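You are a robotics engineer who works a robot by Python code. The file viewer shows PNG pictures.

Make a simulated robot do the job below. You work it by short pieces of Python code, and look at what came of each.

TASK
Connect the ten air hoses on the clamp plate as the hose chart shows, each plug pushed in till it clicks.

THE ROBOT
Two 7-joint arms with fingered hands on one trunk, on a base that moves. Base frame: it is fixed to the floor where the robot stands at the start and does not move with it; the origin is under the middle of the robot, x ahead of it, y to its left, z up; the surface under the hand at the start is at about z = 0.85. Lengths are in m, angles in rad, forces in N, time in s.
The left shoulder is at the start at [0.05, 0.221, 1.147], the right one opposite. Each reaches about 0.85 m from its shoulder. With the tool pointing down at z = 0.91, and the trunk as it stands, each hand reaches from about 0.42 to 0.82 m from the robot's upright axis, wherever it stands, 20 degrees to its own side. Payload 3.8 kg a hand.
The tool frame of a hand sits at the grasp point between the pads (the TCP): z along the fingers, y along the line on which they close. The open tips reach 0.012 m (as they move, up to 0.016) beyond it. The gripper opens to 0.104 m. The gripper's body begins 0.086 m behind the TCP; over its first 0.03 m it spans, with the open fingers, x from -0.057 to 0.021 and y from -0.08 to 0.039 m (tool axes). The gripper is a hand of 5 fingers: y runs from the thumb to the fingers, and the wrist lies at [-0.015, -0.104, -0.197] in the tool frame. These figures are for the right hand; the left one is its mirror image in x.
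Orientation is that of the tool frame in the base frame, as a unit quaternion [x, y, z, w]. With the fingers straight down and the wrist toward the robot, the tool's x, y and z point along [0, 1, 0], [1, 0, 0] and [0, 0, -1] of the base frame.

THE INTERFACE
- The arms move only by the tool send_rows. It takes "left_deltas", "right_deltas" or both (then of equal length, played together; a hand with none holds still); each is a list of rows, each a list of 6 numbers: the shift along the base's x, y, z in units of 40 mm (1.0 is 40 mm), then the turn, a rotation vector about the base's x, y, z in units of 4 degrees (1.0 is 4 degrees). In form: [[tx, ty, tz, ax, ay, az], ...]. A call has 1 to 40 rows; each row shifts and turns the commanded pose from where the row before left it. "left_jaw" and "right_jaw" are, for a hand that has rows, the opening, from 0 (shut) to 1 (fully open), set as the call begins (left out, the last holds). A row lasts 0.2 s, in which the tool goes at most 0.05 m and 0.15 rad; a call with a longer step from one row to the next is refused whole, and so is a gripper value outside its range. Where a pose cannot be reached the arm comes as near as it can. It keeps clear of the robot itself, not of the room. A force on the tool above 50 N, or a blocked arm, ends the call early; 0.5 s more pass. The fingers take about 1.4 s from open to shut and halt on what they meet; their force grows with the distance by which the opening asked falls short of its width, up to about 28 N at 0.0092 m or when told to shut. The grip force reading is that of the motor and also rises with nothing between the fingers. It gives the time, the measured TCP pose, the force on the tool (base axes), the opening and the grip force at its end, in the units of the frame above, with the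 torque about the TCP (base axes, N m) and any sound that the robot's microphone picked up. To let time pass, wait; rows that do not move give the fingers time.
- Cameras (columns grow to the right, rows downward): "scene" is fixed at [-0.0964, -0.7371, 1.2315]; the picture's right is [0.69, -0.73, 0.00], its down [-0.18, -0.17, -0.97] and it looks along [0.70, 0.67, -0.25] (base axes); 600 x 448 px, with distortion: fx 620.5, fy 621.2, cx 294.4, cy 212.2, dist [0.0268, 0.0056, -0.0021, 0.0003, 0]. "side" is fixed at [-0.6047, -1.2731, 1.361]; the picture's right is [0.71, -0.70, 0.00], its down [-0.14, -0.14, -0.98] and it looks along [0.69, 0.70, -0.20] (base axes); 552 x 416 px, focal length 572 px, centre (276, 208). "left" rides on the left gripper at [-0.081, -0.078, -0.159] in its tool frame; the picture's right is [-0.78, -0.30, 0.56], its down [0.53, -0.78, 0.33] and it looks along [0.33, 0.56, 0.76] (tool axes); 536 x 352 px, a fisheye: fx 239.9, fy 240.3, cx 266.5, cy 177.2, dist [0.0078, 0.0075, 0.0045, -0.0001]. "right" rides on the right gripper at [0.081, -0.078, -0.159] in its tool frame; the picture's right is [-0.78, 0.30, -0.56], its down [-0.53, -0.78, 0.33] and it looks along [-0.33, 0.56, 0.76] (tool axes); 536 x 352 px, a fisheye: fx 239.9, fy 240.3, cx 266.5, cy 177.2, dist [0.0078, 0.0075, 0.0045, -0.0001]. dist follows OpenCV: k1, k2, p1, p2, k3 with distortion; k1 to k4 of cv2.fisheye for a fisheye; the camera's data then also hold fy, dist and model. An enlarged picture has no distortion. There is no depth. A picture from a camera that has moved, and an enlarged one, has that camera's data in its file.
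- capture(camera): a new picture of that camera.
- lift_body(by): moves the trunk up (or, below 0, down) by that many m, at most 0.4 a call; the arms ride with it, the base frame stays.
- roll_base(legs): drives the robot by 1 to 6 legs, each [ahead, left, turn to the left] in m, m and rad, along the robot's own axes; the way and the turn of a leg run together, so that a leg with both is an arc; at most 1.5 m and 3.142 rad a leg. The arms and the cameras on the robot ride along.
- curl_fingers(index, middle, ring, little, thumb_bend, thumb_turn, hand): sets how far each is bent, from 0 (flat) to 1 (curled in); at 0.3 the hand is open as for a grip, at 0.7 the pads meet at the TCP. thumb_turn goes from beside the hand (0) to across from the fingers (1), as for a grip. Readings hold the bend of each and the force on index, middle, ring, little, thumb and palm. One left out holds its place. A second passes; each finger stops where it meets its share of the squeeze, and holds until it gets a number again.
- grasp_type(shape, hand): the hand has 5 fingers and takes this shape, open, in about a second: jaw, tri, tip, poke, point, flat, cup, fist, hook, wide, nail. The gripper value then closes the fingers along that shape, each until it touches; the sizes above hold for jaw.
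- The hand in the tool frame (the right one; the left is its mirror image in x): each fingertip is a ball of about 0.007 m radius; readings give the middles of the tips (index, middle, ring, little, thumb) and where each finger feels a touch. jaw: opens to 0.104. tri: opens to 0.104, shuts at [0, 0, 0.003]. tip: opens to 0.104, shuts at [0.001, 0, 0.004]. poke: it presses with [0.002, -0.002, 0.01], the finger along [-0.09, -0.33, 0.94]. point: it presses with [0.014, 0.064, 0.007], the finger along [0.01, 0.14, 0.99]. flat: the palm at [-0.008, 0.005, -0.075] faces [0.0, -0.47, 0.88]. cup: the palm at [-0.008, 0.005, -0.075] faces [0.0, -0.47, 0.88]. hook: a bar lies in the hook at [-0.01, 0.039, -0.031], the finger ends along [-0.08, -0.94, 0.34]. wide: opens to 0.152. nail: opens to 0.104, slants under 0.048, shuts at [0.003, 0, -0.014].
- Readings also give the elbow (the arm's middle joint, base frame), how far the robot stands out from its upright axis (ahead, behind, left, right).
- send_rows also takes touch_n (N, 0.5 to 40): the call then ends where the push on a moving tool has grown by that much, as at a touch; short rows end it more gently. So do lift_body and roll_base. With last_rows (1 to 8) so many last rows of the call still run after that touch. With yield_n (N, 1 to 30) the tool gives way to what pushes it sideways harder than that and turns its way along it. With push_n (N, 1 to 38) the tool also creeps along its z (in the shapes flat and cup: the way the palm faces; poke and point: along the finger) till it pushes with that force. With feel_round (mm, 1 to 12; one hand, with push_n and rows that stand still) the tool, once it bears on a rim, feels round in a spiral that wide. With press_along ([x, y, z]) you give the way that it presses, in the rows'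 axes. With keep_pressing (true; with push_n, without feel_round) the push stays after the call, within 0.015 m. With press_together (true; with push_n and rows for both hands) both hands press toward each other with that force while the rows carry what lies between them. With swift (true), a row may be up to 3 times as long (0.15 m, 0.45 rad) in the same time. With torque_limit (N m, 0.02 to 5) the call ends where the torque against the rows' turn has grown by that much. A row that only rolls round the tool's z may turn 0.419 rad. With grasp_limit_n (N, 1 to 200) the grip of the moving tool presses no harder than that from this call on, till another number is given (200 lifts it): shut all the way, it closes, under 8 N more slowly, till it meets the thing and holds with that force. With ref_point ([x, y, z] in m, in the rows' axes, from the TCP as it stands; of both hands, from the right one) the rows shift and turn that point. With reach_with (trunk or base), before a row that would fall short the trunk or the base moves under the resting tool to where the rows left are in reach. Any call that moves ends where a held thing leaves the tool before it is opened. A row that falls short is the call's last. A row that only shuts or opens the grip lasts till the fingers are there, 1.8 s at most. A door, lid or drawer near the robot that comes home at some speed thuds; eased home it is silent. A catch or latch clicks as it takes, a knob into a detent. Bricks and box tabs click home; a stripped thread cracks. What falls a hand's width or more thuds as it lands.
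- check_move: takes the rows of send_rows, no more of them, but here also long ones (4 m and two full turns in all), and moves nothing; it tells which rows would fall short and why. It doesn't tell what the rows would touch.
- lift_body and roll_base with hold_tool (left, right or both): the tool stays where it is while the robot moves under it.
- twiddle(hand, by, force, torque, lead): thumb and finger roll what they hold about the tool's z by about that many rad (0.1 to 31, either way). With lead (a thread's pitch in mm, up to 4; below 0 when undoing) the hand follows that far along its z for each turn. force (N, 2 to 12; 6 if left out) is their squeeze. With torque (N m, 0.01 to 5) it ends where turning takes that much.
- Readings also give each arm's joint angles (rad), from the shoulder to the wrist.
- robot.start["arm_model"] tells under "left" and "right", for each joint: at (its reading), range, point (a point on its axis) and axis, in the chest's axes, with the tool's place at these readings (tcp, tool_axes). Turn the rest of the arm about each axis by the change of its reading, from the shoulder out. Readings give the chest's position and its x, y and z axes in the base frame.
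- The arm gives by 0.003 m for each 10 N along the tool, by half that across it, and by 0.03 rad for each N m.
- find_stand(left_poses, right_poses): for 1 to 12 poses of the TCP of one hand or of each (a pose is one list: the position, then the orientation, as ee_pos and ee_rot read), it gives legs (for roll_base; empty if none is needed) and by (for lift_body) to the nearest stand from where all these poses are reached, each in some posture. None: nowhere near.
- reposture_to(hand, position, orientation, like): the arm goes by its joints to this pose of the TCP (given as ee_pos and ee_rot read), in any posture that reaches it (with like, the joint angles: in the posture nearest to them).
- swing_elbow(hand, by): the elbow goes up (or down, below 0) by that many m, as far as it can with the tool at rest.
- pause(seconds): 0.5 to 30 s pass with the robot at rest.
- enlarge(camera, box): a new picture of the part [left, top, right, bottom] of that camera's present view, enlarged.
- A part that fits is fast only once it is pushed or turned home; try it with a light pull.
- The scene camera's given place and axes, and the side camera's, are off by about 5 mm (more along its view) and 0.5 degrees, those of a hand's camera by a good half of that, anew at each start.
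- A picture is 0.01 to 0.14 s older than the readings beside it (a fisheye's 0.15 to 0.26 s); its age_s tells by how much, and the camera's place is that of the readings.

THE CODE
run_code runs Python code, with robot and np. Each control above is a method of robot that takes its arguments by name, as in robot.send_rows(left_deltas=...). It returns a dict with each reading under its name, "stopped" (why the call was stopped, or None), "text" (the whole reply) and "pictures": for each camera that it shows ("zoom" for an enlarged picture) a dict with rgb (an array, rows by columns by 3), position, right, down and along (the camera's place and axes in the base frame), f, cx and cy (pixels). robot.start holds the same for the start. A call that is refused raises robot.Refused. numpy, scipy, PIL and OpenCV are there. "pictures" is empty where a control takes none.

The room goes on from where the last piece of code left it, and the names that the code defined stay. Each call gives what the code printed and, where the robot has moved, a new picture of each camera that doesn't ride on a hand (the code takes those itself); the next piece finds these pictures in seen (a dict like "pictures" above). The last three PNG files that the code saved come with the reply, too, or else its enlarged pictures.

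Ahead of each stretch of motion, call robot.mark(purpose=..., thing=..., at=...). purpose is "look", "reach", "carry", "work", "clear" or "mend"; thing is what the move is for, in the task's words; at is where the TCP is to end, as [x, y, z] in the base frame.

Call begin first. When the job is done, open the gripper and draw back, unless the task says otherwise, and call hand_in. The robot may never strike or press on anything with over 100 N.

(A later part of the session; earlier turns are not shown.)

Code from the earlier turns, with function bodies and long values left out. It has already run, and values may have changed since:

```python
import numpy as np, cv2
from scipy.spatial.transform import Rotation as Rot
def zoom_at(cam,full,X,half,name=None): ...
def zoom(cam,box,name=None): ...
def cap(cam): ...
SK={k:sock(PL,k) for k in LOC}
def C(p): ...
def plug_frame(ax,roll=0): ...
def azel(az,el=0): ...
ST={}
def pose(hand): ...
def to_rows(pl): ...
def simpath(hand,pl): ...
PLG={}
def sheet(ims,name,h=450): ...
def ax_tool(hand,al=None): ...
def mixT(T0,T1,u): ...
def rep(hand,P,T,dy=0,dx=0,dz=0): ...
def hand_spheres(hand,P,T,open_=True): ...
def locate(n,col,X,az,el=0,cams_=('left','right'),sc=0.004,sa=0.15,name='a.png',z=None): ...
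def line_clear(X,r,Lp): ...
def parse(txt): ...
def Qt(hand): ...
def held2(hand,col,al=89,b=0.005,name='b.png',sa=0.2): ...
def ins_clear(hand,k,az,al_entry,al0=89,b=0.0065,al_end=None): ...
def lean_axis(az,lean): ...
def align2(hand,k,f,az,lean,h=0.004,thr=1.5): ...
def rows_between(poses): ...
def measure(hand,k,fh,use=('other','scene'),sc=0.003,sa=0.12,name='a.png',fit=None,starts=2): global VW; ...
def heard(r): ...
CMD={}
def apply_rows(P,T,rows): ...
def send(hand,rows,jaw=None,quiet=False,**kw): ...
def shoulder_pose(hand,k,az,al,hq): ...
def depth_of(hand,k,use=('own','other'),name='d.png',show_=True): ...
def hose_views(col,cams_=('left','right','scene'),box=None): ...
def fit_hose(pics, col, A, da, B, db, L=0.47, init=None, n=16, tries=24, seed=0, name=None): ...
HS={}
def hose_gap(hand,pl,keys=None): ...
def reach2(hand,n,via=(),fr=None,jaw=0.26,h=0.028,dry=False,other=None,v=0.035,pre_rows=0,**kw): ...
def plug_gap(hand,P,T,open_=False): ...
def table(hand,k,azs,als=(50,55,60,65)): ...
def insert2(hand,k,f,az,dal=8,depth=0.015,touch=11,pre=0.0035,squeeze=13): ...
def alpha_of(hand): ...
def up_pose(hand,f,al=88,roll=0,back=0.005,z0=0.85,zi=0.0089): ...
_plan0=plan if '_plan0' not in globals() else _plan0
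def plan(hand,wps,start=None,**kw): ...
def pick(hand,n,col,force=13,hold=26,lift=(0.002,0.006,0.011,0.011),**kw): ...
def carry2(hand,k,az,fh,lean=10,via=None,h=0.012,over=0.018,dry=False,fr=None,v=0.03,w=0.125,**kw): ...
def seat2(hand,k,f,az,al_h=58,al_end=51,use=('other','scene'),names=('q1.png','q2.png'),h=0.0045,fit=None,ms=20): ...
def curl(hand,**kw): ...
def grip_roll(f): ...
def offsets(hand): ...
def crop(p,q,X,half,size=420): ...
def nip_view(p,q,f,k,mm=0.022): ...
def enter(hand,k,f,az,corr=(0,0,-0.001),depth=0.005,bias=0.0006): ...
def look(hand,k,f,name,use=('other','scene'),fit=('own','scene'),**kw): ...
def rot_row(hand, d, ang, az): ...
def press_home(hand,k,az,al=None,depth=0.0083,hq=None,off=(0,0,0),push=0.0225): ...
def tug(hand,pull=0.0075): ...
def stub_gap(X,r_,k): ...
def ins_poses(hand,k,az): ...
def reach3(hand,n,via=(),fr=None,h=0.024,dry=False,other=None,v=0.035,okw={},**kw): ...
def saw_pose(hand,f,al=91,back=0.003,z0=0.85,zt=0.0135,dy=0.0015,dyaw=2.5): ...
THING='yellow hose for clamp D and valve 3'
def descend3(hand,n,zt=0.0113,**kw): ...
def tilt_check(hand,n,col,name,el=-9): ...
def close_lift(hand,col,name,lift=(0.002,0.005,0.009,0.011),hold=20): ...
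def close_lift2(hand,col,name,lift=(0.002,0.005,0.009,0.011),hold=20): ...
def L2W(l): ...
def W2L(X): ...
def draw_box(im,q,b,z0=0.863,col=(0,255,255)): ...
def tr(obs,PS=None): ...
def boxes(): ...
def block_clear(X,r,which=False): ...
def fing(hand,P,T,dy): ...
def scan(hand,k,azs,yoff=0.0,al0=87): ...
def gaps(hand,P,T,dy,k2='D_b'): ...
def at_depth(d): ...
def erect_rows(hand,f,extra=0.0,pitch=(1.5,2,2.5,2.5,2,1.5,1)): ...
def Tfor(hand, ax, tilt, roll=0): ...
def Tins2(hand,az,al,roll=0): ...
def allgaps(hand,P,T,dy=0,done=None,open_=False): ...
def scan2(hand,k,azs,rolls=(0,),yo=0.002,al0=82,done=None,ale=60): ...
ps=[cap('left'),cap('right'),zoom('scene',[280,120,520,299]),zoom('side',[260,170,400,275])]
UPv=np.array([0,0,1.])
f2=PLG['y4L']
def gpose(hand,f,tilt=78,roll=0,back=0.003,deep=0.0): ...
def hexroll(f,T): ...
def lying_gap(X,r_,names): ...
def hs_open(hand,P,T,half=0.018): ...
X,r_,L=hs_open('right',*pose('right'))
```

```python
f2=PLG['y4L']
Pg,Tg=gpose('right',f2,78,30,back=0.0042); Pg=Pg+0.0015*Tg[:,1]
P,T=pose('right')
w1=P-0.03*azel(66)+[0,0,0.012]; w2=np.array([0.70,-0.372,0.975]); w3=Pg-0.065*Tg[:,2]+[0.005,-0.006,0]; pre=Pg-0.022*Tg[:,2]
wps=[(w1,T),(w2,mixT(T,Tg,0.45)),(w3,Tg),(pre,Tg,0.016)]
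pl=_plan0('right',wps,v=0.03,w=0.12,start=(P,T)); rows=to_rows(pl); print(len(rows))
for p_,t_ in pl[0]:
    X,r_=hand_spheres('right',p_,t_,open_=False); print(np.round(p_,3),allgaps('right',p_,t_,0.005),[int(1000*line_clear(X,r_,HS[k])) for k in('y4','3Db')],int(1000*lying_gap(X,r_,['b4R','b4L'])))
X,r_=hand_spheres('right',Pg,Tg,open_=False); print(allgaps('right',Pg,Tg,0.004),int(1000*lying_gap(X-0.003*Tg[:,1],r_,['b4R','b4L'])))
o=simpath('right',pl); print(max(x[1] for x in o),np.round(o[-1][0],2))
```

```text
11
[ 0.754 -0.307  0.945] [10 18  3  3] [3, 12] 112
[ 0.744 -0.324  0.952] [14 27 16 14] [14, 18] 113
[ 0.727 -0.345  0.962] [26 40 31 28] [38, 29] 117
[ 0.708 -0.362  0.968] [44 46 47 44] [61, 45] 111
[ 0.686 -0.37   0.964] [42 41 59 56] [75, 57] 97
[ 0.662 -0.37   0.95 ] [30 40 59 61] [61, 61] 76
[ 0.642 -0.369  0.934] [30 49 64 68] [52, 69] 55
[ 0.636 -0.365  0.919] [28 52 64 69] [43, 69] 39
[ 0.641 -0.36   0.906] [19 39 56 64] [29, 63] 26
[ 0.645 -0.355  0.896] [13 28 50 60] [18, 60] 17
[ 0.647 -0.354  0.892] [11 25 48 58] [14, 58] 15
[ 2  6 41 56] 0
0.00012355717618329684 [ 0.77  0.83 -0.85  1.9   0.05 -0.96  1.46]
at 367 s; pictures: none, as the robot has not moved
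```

```python
Pc,Tc=CMD['right']; P,T=pose('right')
robot.mark(purpose='clear',thing=THING,at=list(map(float,w1)))
r=send('right',rows_between([(Pc,Tc),(P-[0,0,0.002],T),(P-[0,0,0.002],T)])+to_rows(_plan0('right',[(w1,T)],v=0.02,start=(P-[0,0,0.002],T))),jaw=0.19,grasp_limit_n=200)
K='3_y'; DEST=SK[K]; AZ=78
robot.mark(purpose='reach',thing=THING,at=list(map(float,Pg)))
r=send('right',to_rows(plan('right',wps[1:],v=0.03,w=0.12)))
_=cap('scene'); S1=cap('scene')
f2=locate('y4L','y',f2['c'],f2['az'],el=-30,cams_=('left','right'),sc=0.003,sa=0.15,name='a.png')
```

```text
t=368.7 ee_pos=[0.7443, -0.3279, 0.9539] wrist_force=[0.0, 0.9, 0.5] finger forces=[0.0, 0.0, 0.0, 0.0, 0.1, 0.0] tips [[8.4, 17.6, 4.2], [-9.0, 17.0, 4.1], [0.1, -17.8, 2.7]] 
t=371.0 ee_pos=[0.6481, -0.3538, 0.8915] wrist_force=[-0.7, -0.3, 0.0] finger forces=[0.0, 0.0, 0.1, 0.1, 0.0, 0.1] tips [[8.4, 17.6, 4.2], [-9.0, 17.0, 4.1], [0.1, -17.8, 2.7]] 
y4L [ 0.6576 -0.35    0.8669] az -94.2 el -30.1 roll 63 cost -62.9 
[(62.9, [0.0, 0.0, 0.0]), (62.7, [-0.0, 0.0, 0.0]), (61.9, [-0.1, 0.1, 0.1]), (10.7, [-0.1, -0.1, -0.1])]
at 371 s; pictures: scene, side, a.png
```

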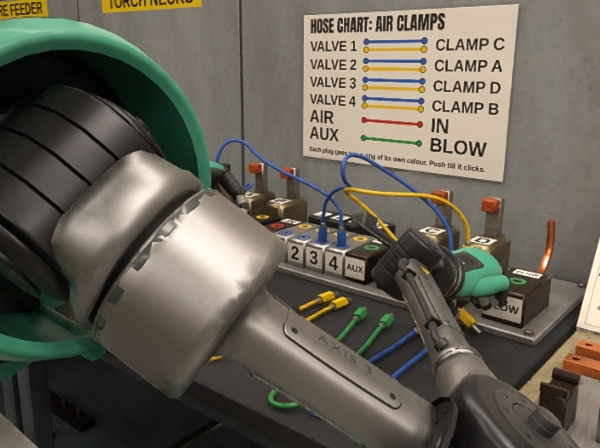

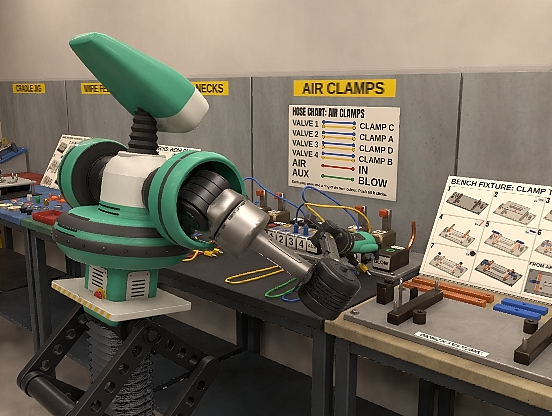

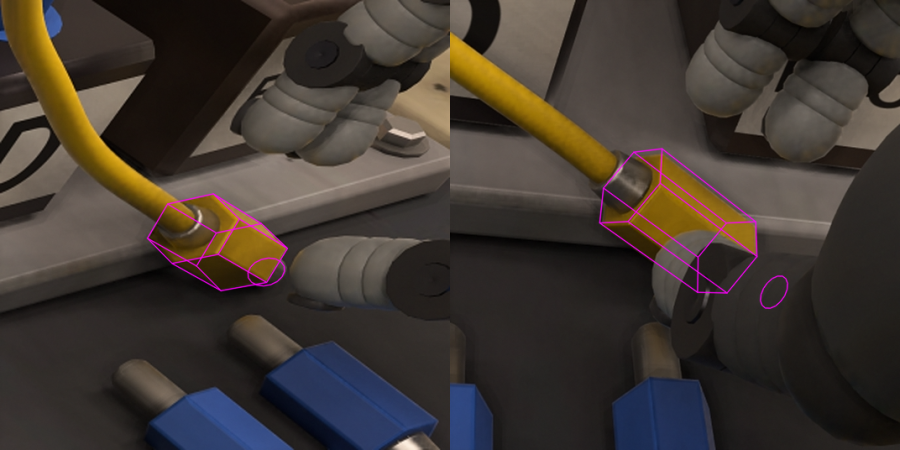

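```python
Pg,Tg=gpose('right',f2,78,30,back=0.0038); Pg=Pg+0.001*Tg[:,1]
robot.mark(purpose='reach',thing=THING,at=list(map(float,Pg)))
r=send('right',to_rows(plan('right',[(Pg-0.009*Tg[:,2],Tg),(Pg,Tg,0.005)],v=0.012,w=0.07)),grasp_limit_n=13); print(ST.get('right_touch'))
_=cap('left'); P,T=pose('right')
f3=locate('tmp','y',f2['c'],f2['az'],el=-30,cams_=('left','right'),sc=0.002,sa=0.1,name='a.png'); print('in tool',np.round(T.T@(f3['c']-P)*1000,1),np.round(T.T@f3['ax'],2),hexroll(f3,T))
```

```text
t=372.5 ee_pos=[0.6562, -0.3482, 0.8729] wrist_force=[-2.5, -0.2, 0.3] finger forces=[0.0, 2.1, 0.0, 0.0, 0.1, 0.0] tips [[8.4, 17.6, 4.2], [-9.9, 16.0, 4.1], [0.1, -17.8, 2.7]] 
[None, [-0.0072, 0.0367, -0.0018], None, None, None]
tmp [ 0.6594 -0.3502  0.8671] az -94.1 el -29.9 roll 3 cost -53.2 
[(53.2, [0.0, 0.0, 0.0]), (53.0, [0.0, -0.0, 0.0]), (52.9, [-0.0, -0.0, 0.0]), (48.1, [0.6, 0.8, -0.5])]
in tool [-3.3  0.9  6. ] [-0.98  0.    0.21] -26.368562546780467
at 373 s; pictures: scene, side, a.png
```

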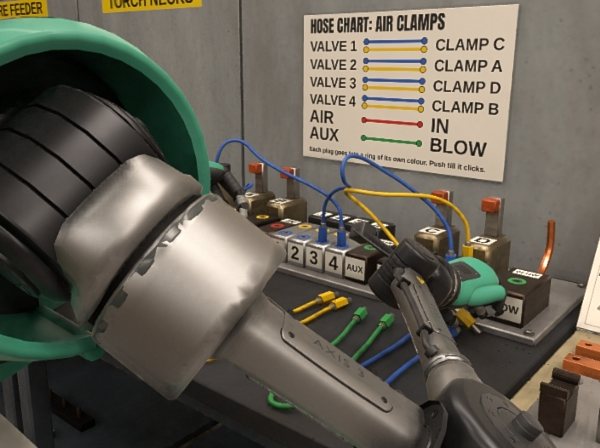

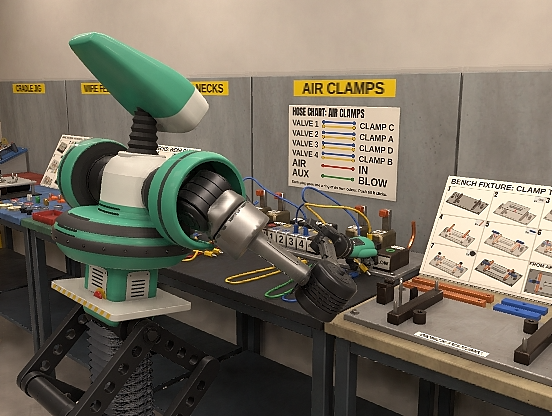

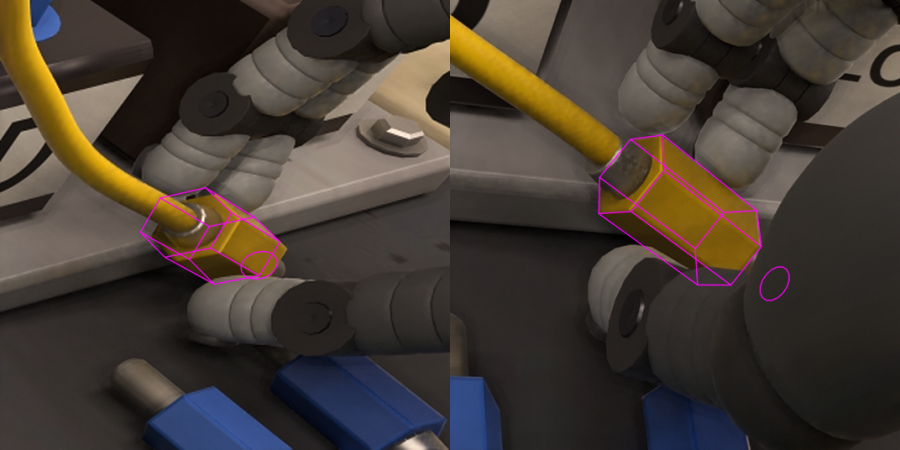

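```python
P,T=pose('right'); d=0.001*T[:,2]-0.001*T[:,1]
r=send('right',[[*map(float,d/0.04),0,0,0],[0]*6],jaw=0.0,grasp_limit_n=14); o=offsets('right'); print(o)
if None not in o and abs(o[2])<3.6:
    robot.mark(purpose='carry',thing=THING,at=list(map(float,DEST+[0,0,0.035])))
    u=np.array([-0.55,0,0.83])
    r=send('right',[[*map(float,u*s/0.04),0,0,0] for s in(0.003,0.007,0.01)],grasp_limit_n=20)
    _=cap('left'); fh=held2('right','y',al=78,b=0.0035,name='a.png',sa=0.12); print('roll %.0f'%grip_roll(fh),'offsets',offsets('right'))
```

```text
t=373.5 ee_pos=[0.6549, -0.3465, 0.8709] wrist_force=[-0.1, 0.6, 1.2] finger forces=[3.3, 4.4, 0.0, 0.0, 6.9, 0.0] tips [[9.3, 11.7, 4.1], [-8.0, 12.9, 3.9], [-0.2, -13.7, 2.1]] 
[0.1, 1.0, 0.3]
t=374.6 ee_pos=[0.6442, -0.3478, 0.8877] wrist_force=[-0.2, -0.5, 0.2] finger forces=[8.7, 9.4, 0.0, 0.0, 18.2, 0.1] tips [[9.3, 11.7, 4.1], [-8.0, 11.1, 3.5], [0.2, -11.4, 3.6]] 
held: centre [-5.5  0.9  7.1] tilt 82.3 side 0.4 alts [(29.0, [0.0, 0.0, 0.0]), (28.9, [-0.1, 0.1, 0.1]), (28.9, [-0.0, 0.0, -0.0]), (28.7, [-0.1, 0.0, 0.1])]
roll 26 offsets [0.2, 0.8, -0.6]
at 375 s; pictures: scene, side, a.png
```

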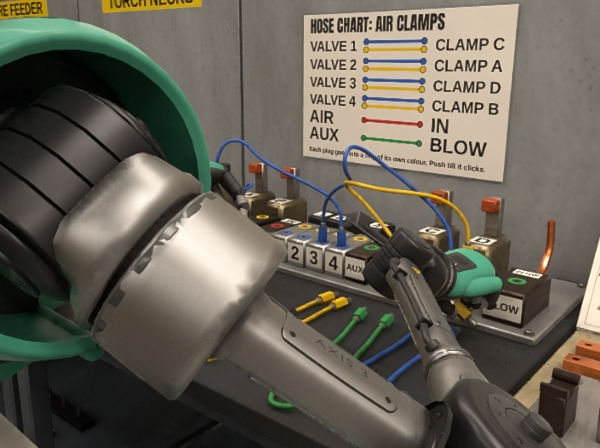

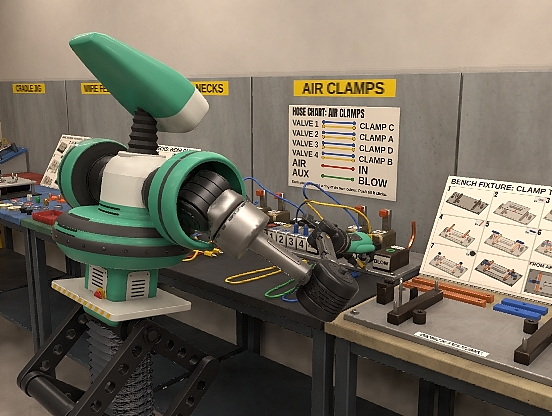

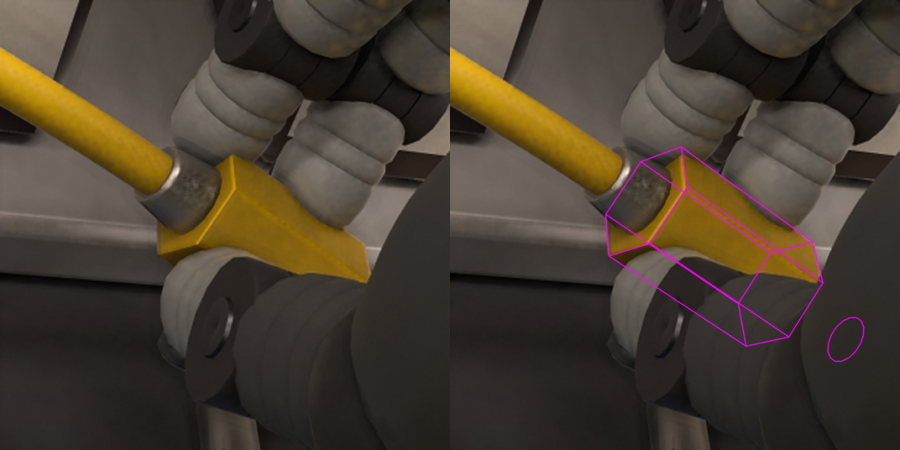

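```python
def carry3(hand,k,az,fh,al=59,roll=0,via=(),fr=(),h=0.008,over=0.02,dry=False,v=0.03,w=0.125,hoses=None,**kw):
    P,T=pose(hand); Tt=Tins2(hand,az,al,roll); tipt=fh['ct']+0.028*fh['at']; a=Tt@fh['at']; Pt=SK[k]-a*h/(-a[2])-Tt@tipt
    wps=[(np.array(v_),mixT(T,Tt,l) if np.isscalar(l) else l) for v_,l in zip(via,fr)]+[(Pt+[0,0,over],Tt),(Pt,Tt,0.014)]
    pl=plan(hand,wps,v=v,w=w); rows=to_rows(pl)
    if dry:
        o=simpath(hand,pl); print(len(rows),'turn',np.round(np.degrees(Rot.from_matrix(Tt@T.T).as_rotvec())),'q',np.round(o[-1][0],2),'elbow',np.round(o[-1][-1][3],2),'err',round(max(x[1] for x in o),4),'lean',np.round(np.degrees(a[:2]),1))
        for p_,t_ in pl[0]:
            X,r_=hand_spheres(hand,p_,t_,open_=False); print(np.round(p_+t_@tipt,3),allgaps(hand,p_,t_,0.002),[int(1000*line_clear(X,r_,HS[k_])) for k_ in (hoses or HS)])
        print('entry',allgaps(hand,Pt+a*(h+0.003)/(-a[2]),Tt,0.002)); return pl
    robot.mark(purpose='carry',thing=THING,at=list(map(float,Pt)))
    return send(hand,rows,**kw)
via=[[0.632,-0.365,0.95],[0.635,-0.365,1.04],[0.67,-0.30,1.125],[0.715,-0.17,1.135],[0.742,-0.075,1.07]]; fr=[0.25,0.7,1,1,1]
pl=carry3('right','3_y',78,fh,al=59,roll=5,via=via,fr=fr,dry=True,hoses=['3Db','4Bb'])
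```

```text
25 turn [40.  9. 18.] q [ 1.2   0.06 -0.98  0.96  0.64 -0.48  1.36] elbow [ 0.33 -0.39  1.02] err 0.0002 lean [  0.1 -23.2]
[ 0.644 -0.378  0.875] [19 30 48 57] [57, 240]
[ 0.64  -0.383  0.893] [27 48 55 60] [60, 244]
[ 0.636 -0.387  0.919] [42 61 65 67] [68, 249]
[ 0.635 -0.388  0.945] [62 77 77 73] [73, 253]
[ 0.636 -0.385  0.972] [86 98 91 82] [80, 256]
[ 0.638 -0.38   0.998] [110 120 107  96] [87, 259]
[ 0.644 -0.368  1.022] [132 136 118 104] [89, 256]
[ 0.653 -0.35   1.043] [144 151 127 111] [86, 248]
[ 0.661 -0.332  1.065] [155 157 141 123] [82, 239]
[ 0.67  -0.311  1.083] [159 162 155 137] [77, 231]
[ 0.68  -0.287  1.092] [157 166 159 141] [69, 215]
[ 0.689 -0.26   1.095] [153 158 157 139] [63, 194]
[ 0.699 -0.233  1.097] [147 151 160 142] [65, 175]
[ 0.708 -0.205  1.099] [142 147 167 150] [66, 158]
[ 0.717 -0.179  1.096] [134 135 173 156] [65, 140]
[ 0.724 -0.155  1.085] [123 121 166 149] [61, 120]
[ 0.731 -0.131  1.069] [114 106 148 130] [41, 98]
[ 0.737 -0.108  1.053] [108  94 131 115] [26, 81]
[ 0.742 -0.088  1.034] [103  82 109  92] [8, 65]
[ 0.745 -0.075  1.01 ] [95 73 84 68] [-13, 47]
[ 0.745 -0.066  0.982] [77 70 57 42] [-39, 29]
[ 0.745 -0.058  0.955] [51 47 35 24] [-24, 11]
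[ 0.745 -0.054  0.935] [31 30 22 15] [-18, -1]
[ 0.745 -0.053  0.923] [20 21 18  9] [-13, -7]
[ 0.745 -0.053  0.92 ] [17 17 17  8] [-11, -9]
entry [ 8  6 12 -3]
at 375 s; pictures: none, as the robot has not moved
```

```python
r=carry3('right','3_y',78,fh,al=59,roll=5,via=via,fr=fr,h=0.010)
print(offsets('right') if ST.get('right_touch') else None, alpha_of('right'))
S1=cap('scene'); D1=cap('side')
_=cap('left'); pl_=cap('left'); pr_=cap('right'); sheet([pl_,pr_],'b.png',520)
```

```text
t=380.0 ee_pos=[0.744, -0.0444, 0.9553] wrist_force=[0.0, -0.3, 2.0] finger forces=[9.0, 9.9, 0.0, 0.1, 18.8, 0.1] tips [[9.3, 11.7, 4.1], [-8.0, 11.1, 3.5], [0.2, -11.4, 3.6]] 
[-0.3, 1.6, -1.0] 59.08295026287379
at 380 s; pictures: scene, side, b.png
```

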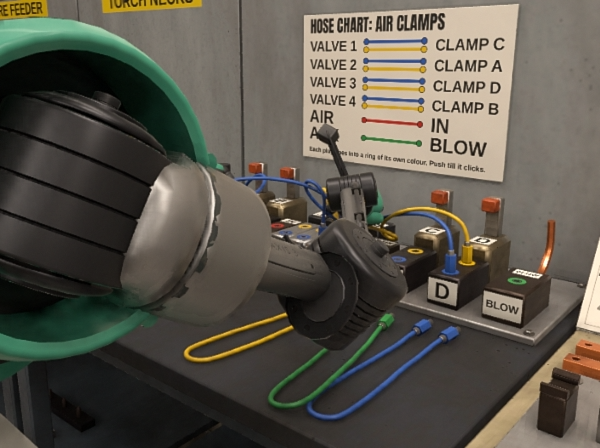

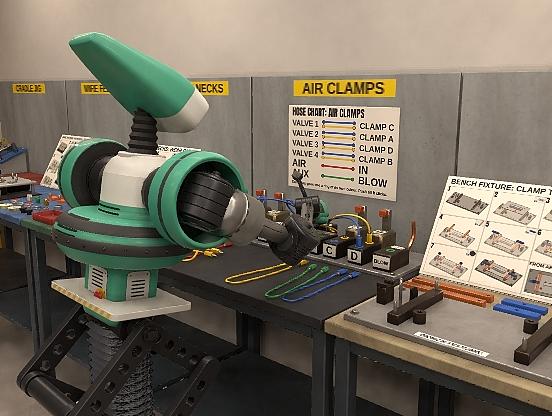

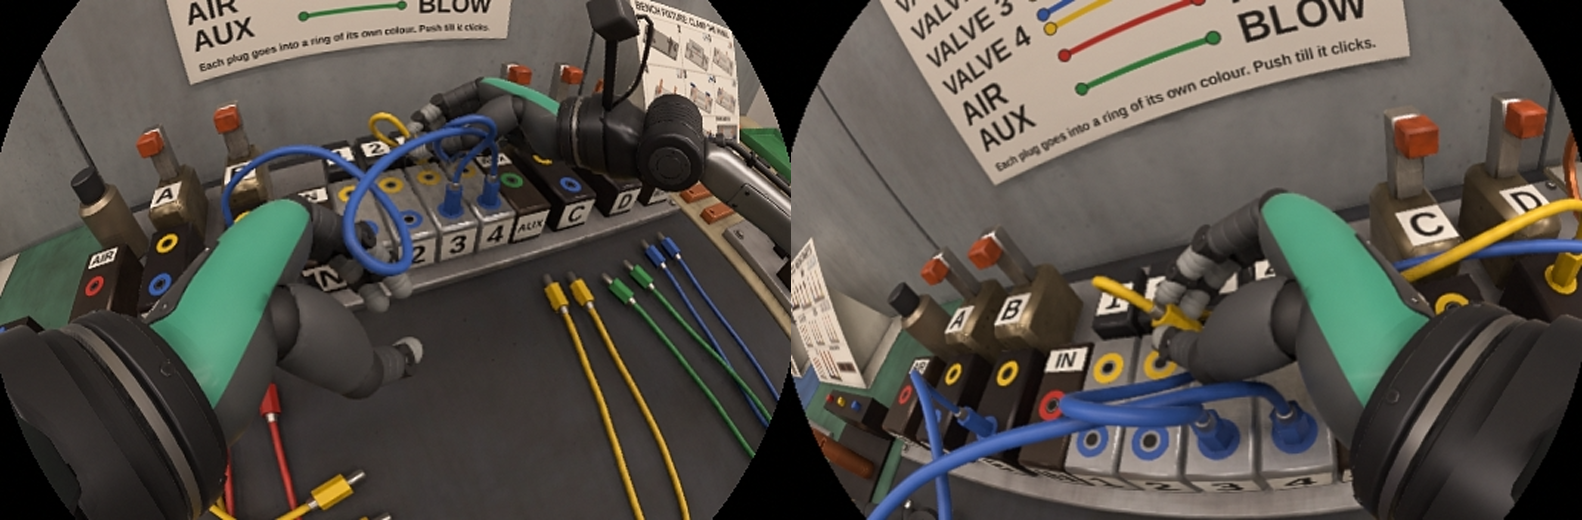

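```python
fo=C(cap('left')); a=zoom_at('left',fo,SK['3_y']+[0,0,0.025],45); fr_=C(cap('right')); b=zoom_at('right',fr_,SK['3_y']+[0,0,0.02],75)
c=zoom_at('side',C(D1),SK['3_y']+[0,-0.05,0.03],50)
sheet([a,b],'b.png',800)
f=look('right','3_y',fh,'a.png',use=('other',),fit=('own','other'),sa=0.15,starts=4); print(grip_roll(f))
```

```text
held: centre [-4.6 -0.9  5.1] tilt 87.4 side -4.3 alts [(22.4, [0.0, 0.0, 0.0]), (22.2, [-0.0, -0.0, 0.0]), (22.0, [-0.0, -0.0, 0.0]), (21.8, [0.0, -0.1, 0.0])]
own shift [-0.1 -1.2] 343 other [-0.2 -0.1] 765 | tip - socket (mm) [-3.9  2.7 13.3] lean (deg) [ -5.8 -26.6]
29.829733120677147
at 380 s; pictures: b.png, a.png
```

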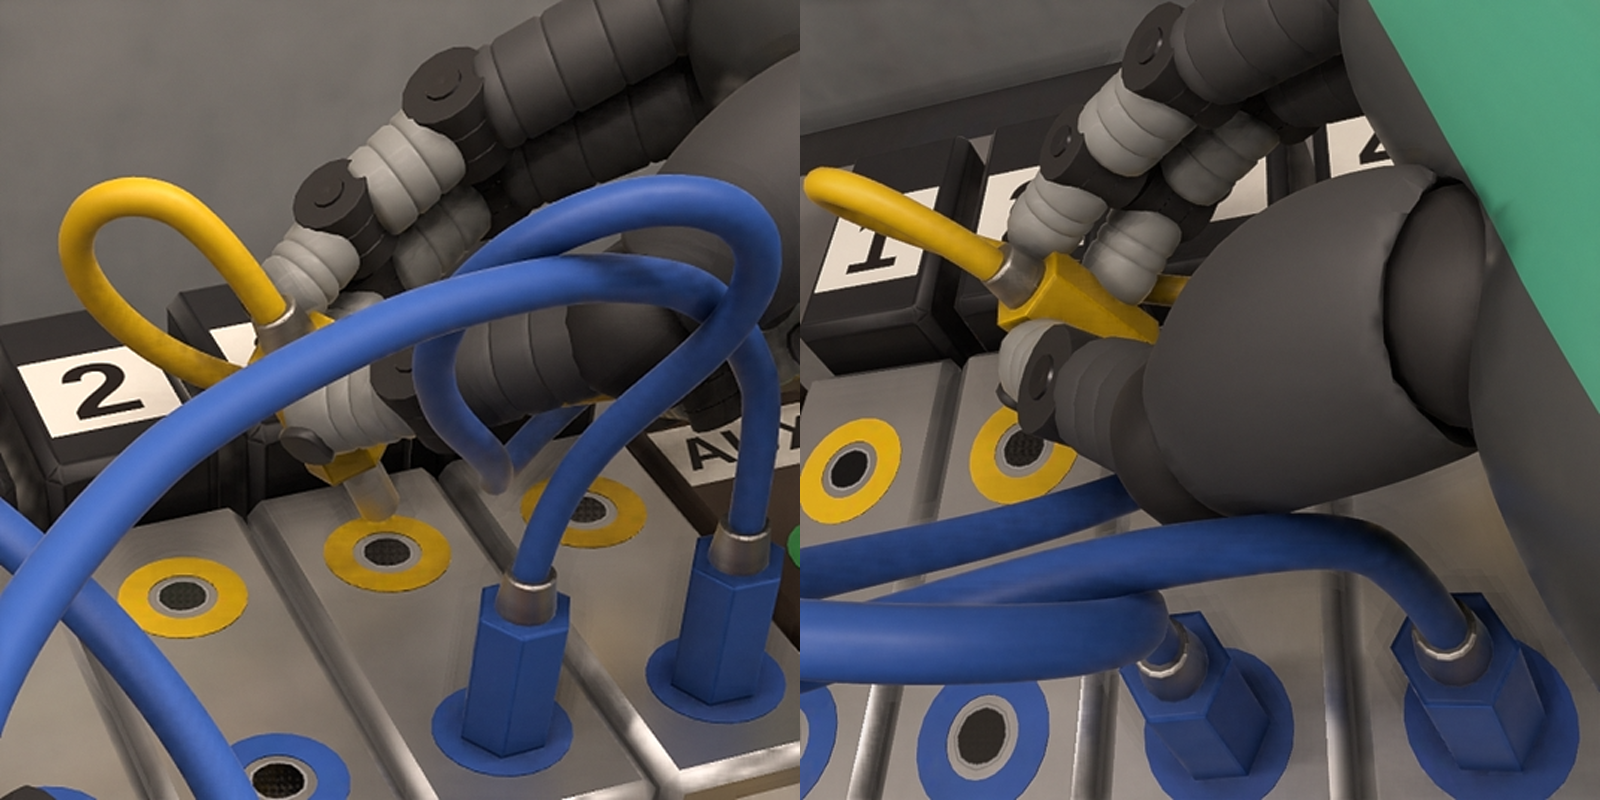

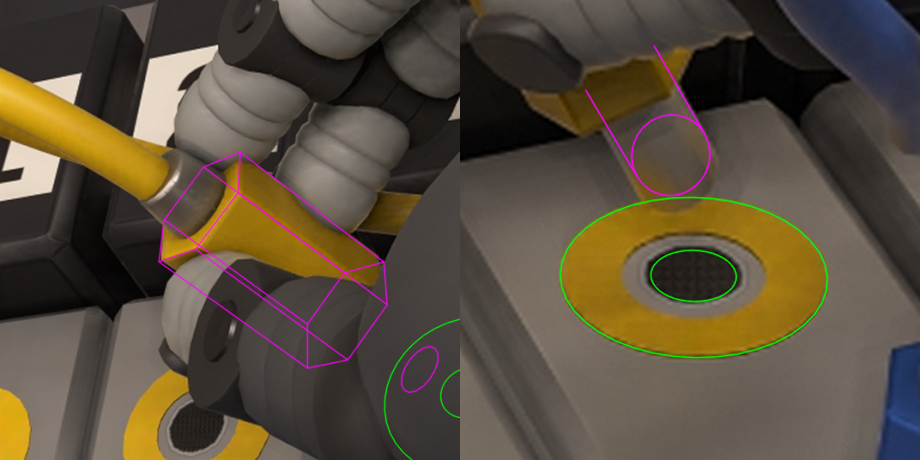

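```python
r=enter('right','3_y',f,78,corr=0.0013*f['ax'],depth=0.004)
_=cap('left')
f=look('right','3_y',f,'a.png',use=('other',),fit=('own','other'),sa=0.08,starts=3); print(offsets('right'),ST['right_ft_torque'])
```

```text
t=381.2 ee_pos=[0.7473, -0.0463, 0.9421] wrist_force=[1.0, 0.0, 6.2] finger forces=[10.9, 10.5, 0.1, 0.0, 19.2, 0.0] tips [[9.3, 11.7, 4.1], [-7.9, 11.2, 3.9], [0.6, -12.1, 2.5]] 
held: centre [-6.2 -0.5  6.1] tilt 88.2 side -4.4 alts [(39.5, [0.0, 0.0, 0.0]), (39.4, [0.0, 0.0, -0.0]), (39.0, [0.0, 0.0, -0.0])]
own shift [-0.8  0.2] 436 other [1.3 0.7] 814 | tip - socket (mm) [ 0.5 -1.  -1.6] lean (deg) [ -6.1 -27.3]
[-0.6, 0.0, 0.9] [-0.1, 0.13, 0.0]
at 381 s; pictures: scene, side, a.png
```

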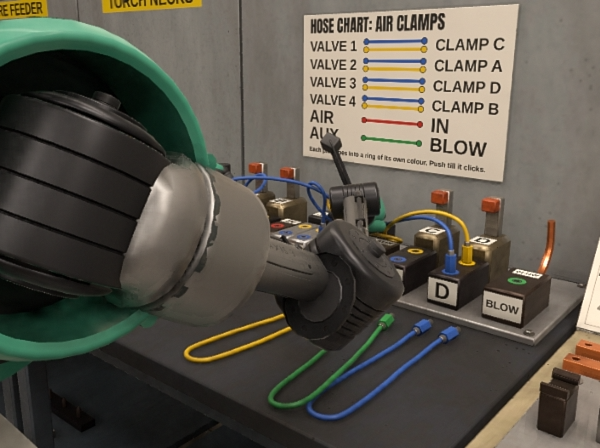

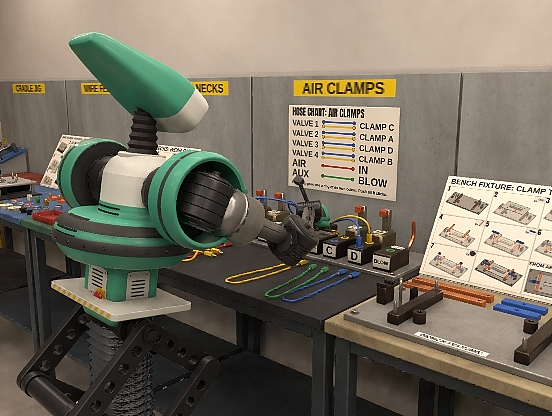

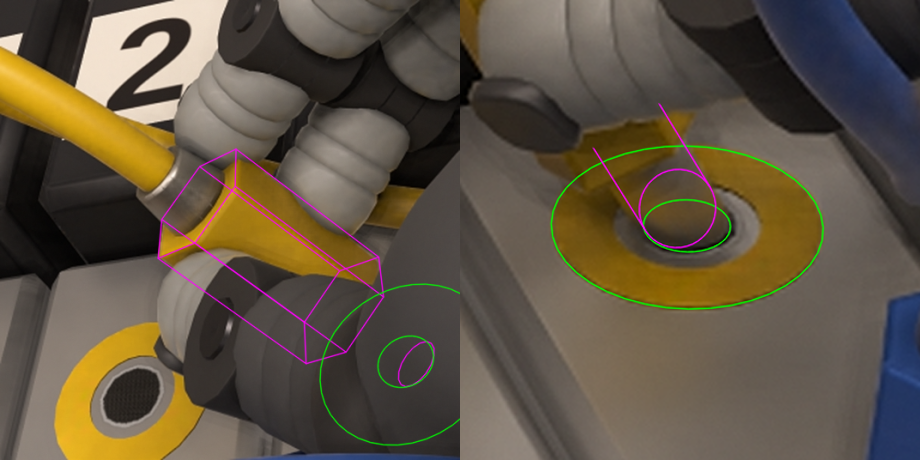

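```python
rows=erect_rows('right',f,extra=0.1,pitch=(1.5,2,2,2,2,1,0.5))
P,T=pose('right'); g=[]
for i in range(1,8):
    P2,T2=apply_rows(P,T,rows[:i]); g.append(allgaps('right',P2,T2,0.0))
print(np.array(g).T, np.round((P2-P)*1000,1))
robot.mark(purpose='work',thing=THING,at=list(map(float,P2)))
r=send('right',rows); _=cap('left')
f['at']=ax_tool('right',alpha_of('right')+3)
f=look('right','3_y',f,'a.png',use=('other',),fit=('own','other'),sa=0.2,starts=4); print(offsets('right'),ST['right_ft_torque'],alpha_of('right'))
```

```text
[[ 5  4  4  5  5  4  2]
 [ 5  6  6  7  8  8  7]
 [14 13 12 11 10 10 10]
 [-2 -2 -3 -3 -3 -3 -3]] [ -3.4 -15.4  -9. ]
t=383.4 ee_pos=[0.7447, -0.0628, 0.9357] wrist_force=[-0.2, 1.0, 6.2] finger forces=[9.5, 9.1, 0.0, 0.1, 19.4, 0.0] tips [[9.3, 11.7, 4.1], [-7.0, 10.9, 4.0], [1.9, -6.5, 0.7]] 
held: centre [ 2.3 -0.8  8.5] tilt 52.1 side -6.5 alts [(35.4, [0.0, 0.0, 0.0]), (35.2, [0.0, -0.1, -0.0]), (35.1, [0.1, -0.0, -0.0]), (34.9, [0.2, 0.1, 0.0])]
own shift [0. 0.] 734 other [1.4 0.8] 935 | tip - socket (mm) [-0.8 -0.1 -6.8] lean (deg) [-2.5 -3.2]
[-0.1, 6.9, 1.4] [-0.03, 0.07, 0.02] 48.63102791287659
at 383 s; pictures: scene, side, a.png
```

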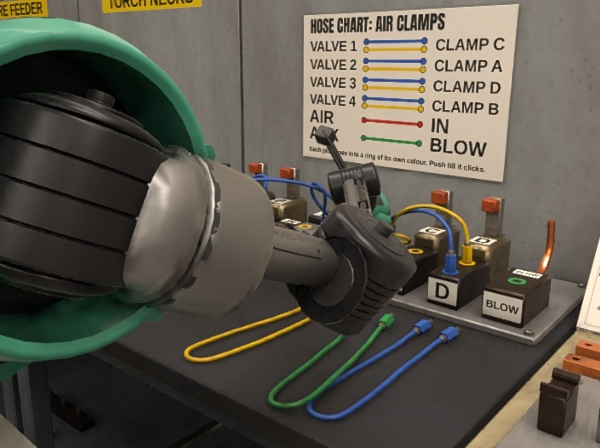

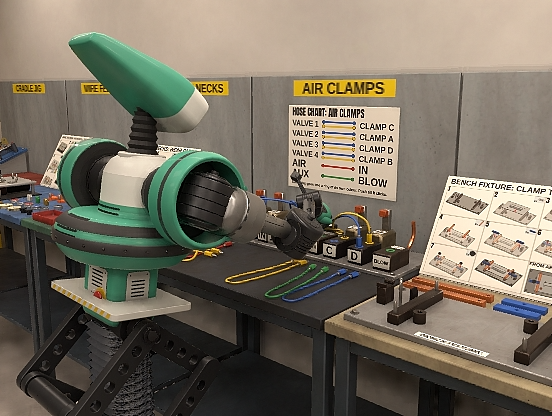

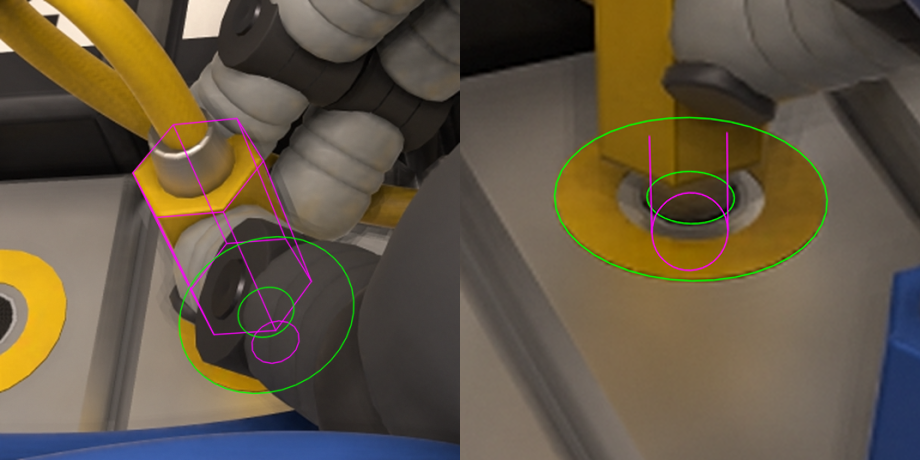

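```python
r,ok=press_home('right','3_y',78,al=48,depth=0.0078); print(ok)
if ok:
    r=tug('right',0.008)
_=cap('left'); fd=depth_of('right','3_y',use=('own','other'),name='a.png')
```

```text
t=384.8 ee_pos=[0.7473, -0.059, 0.947] wrist_force=[1.0, -0.1, 0.3] finger forces=[0.0, 0.0, 0.1, 0.0, 0.0, 0.0] tips [[9.1, 18.0, 4.3], [-8.4, 19.6, 4.3], [0.2, -21.5, 3.1]] 
t=386.1 ee_pos=[0.7472, -0.0593, 0.9474] wrist_force=[0.9, -1.5, 1.4] finger forces=[5.1, 7.7, 0.0, 0.1, 12.2, 0.1] tips [[8.8, 9.2, 3.6], [-9.7, 10.7, 4.7], [-0.2, -12.4, 3.0]] 
t=387.7 ee_pos=[0.746, -0.0591, 0.9426] wrist_force=[-0.3, -4.0, 24.3] finger forces=[12.2, 14.2, 0.0, 0.0, 21.0, 0.1] tips [[10.1, 10.6, 3.6], [-7.4, 10.9, 3.6], [3.3, -11.1, 2.7]] 
[] [[0.0074, 0.0066, 0.0044], [-0.0039, 0.0077, 0.009], None, None, [0.0039, -0.0061, 0.0043]]
False
[0.3 0. ] 410 [-0.4  1. ] 613 tip - socket [ 1.1 -0.6 -7.6] lean [-1.8 -3.8] [(22.9, [0.0, 0.0, 0.0]), (21.6, [0.0, -0.0, -0.0]), (21.3, [0.1, -0.0, -0.0])]
at 388 s; pictures: scene, side, a.png
```

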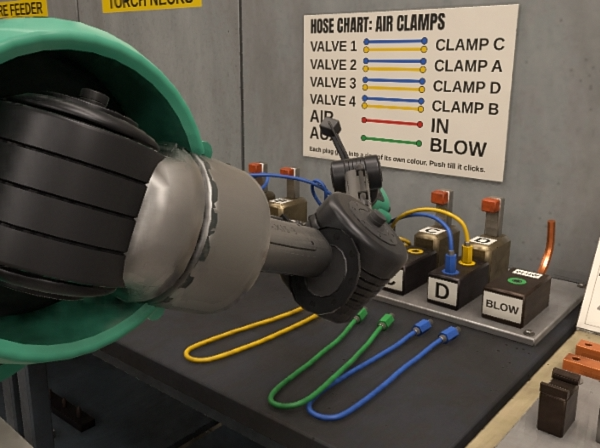

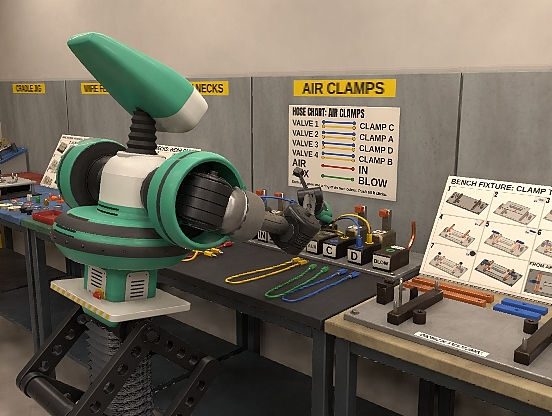

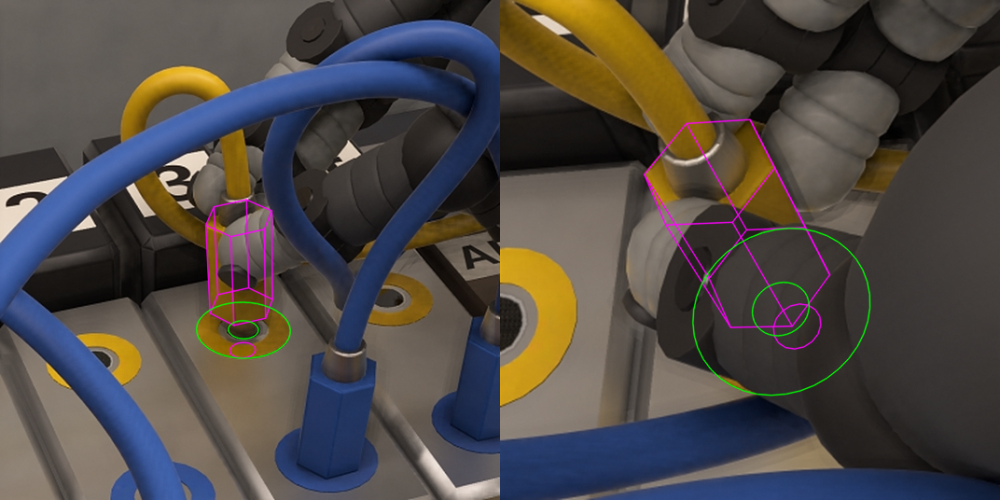

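```python
robot.mark(purpose='work',thing=THING,at=list(map(float,pose('right')[0]-[0,0,0.005])))
r=send('right',[[0,-0.0012/0.04,-0.0012/0.04,0,0,0],[0,-0.001/0.04,-0.002/0.04,0,0,0],[0,0,-0.002/0.04,0,0,0]]); print(heard(r),r.get('right_touch'))
```

```text
t=388.7 ee_pos=[0.7451, -0.0607, 0.9408] wrist_force=[0.9, -1.3, 28.9] finger forces=[16.5, 13.2, 0.0, 0.1, 20.8, 0.0] tips [[10.6, 10.2, 4.9], [-7.0, 11.1, 4.2], [4.3, -9.9, 3.0]] 
[] [[0.0086, 0.008, 0.0047], [-0.0034, 0.0079, 0.0088], None, None, [0.0053, -0.0043, 0.0044]]
at 389 s; pictures: scene, side
```

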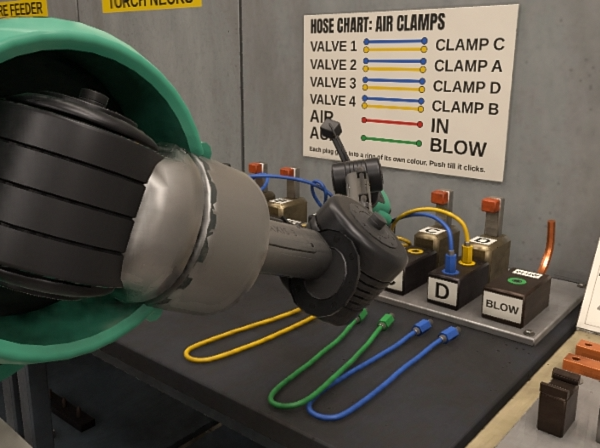

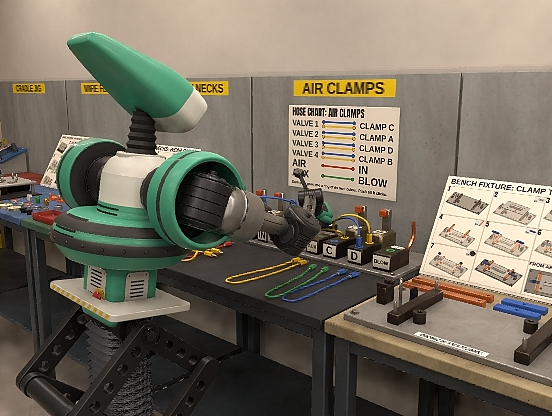

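```python
print(ST['right_ft_torque'],ST['right_wrist_force'],alpha_of('right'))
_=cap('left'); fd=depth_of('right','3_y',use=('own','other'),name='a.png')
fo=C(cap('left')); a=zoom_at('left',fo,SK['3_y']+[0,-0.01,0.02],24); b=zoom_at('right',C(cap('right')),SK['3_y']+[0,0,0.025],36)
sheet([a,b],'b.png',800)
```

```text
[0.1, -0.18, -0.01] [0.9, -1.3, 28.9] 49.49374268820496
[ 0.6 -0.4] 414 [-0.1 -0.1] 552 tip - socket [ 1.3 -0.3 -8. ] lean [-0.9 -2.7] [(19.3, [0.0, 0.0, 0.0]), (18.5, [-0.1, 0.0, 0.0]), (17.8, [-0.1, 0.0, 0.0])]
at 389 s; pictures: a.png, b.png
```

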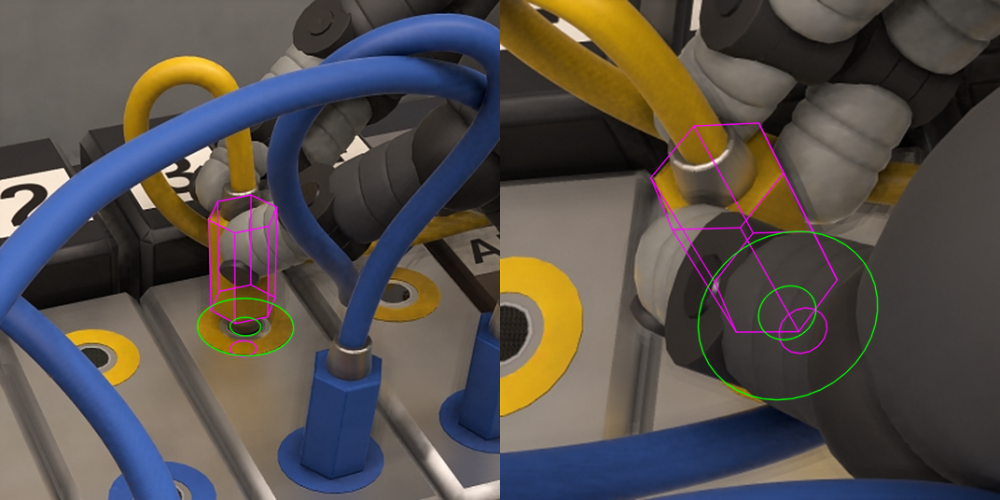

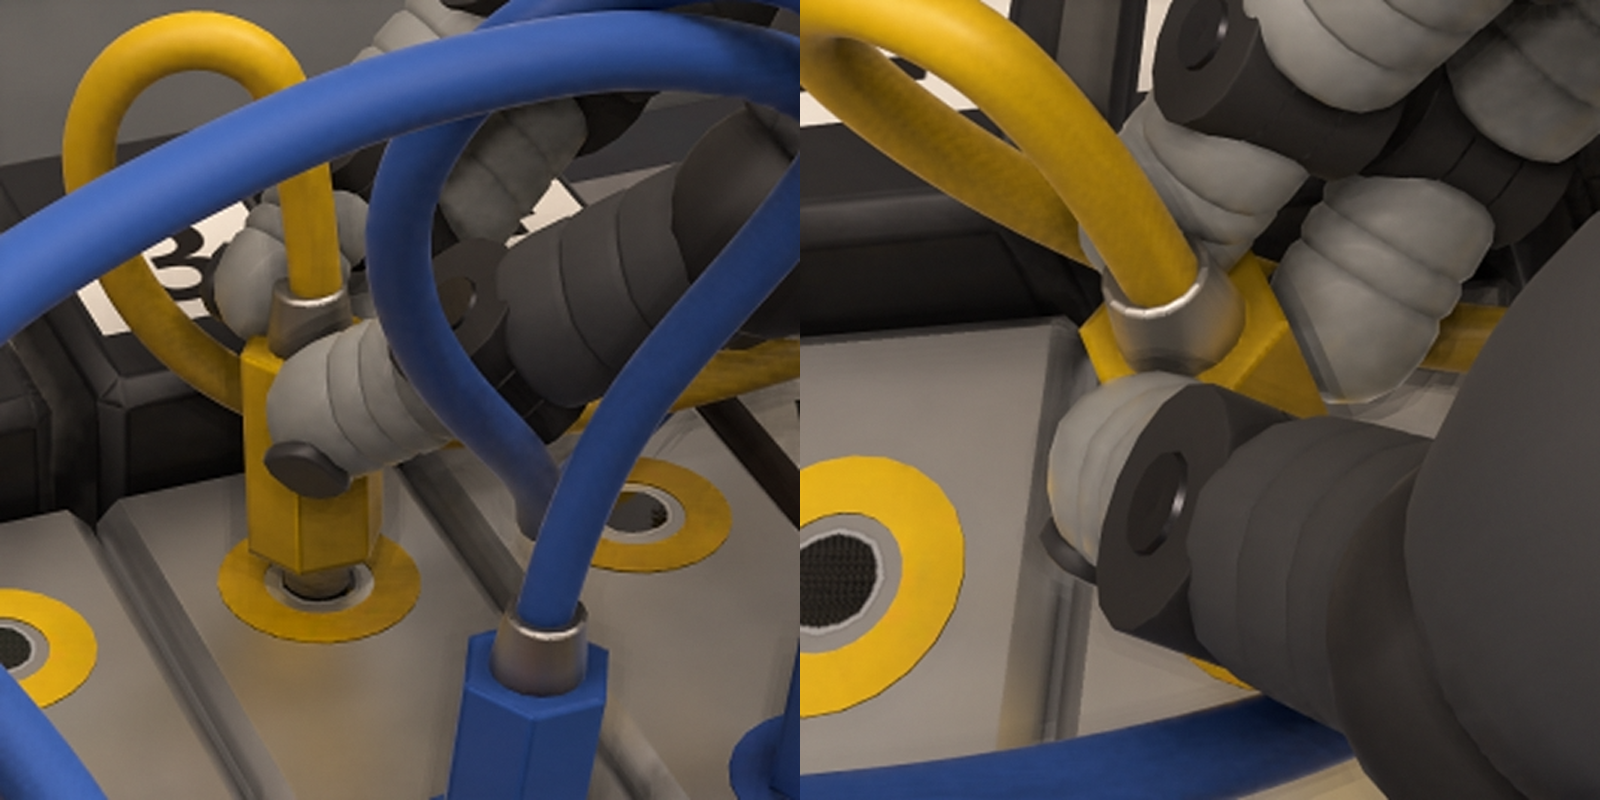

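```python
r=send('right',[[0.0003/0.04,-0.0006/0.04,-0.0025/0.04,0,0,0]]*3,grasp_limit_n=26); print(heard(r),r.get('right_touch'),ST['right_ft_torque'])
```

```text
t=389.8 ee_pos=[0.7458, -0.0639, 0.9345] wrist_force=[-6.0, -6.0, 27.9] finger forces=[17.0, 13.4, 0.1, 0.0, 34.4, 0.0] tips [[13.4, 12.3, 5.4], [-4.7, 9.9, 4.7], [10.0, -11.0, 3.5]] 
[] [[0.014, 0.0085, 0.0045], [-0.0008, 0.0062, 0.0103], None, None, [0.0097, -0.0056, 0.0042]] [0.19, -0.06, 0.02]
at 390 s; pictures: scene, side
```

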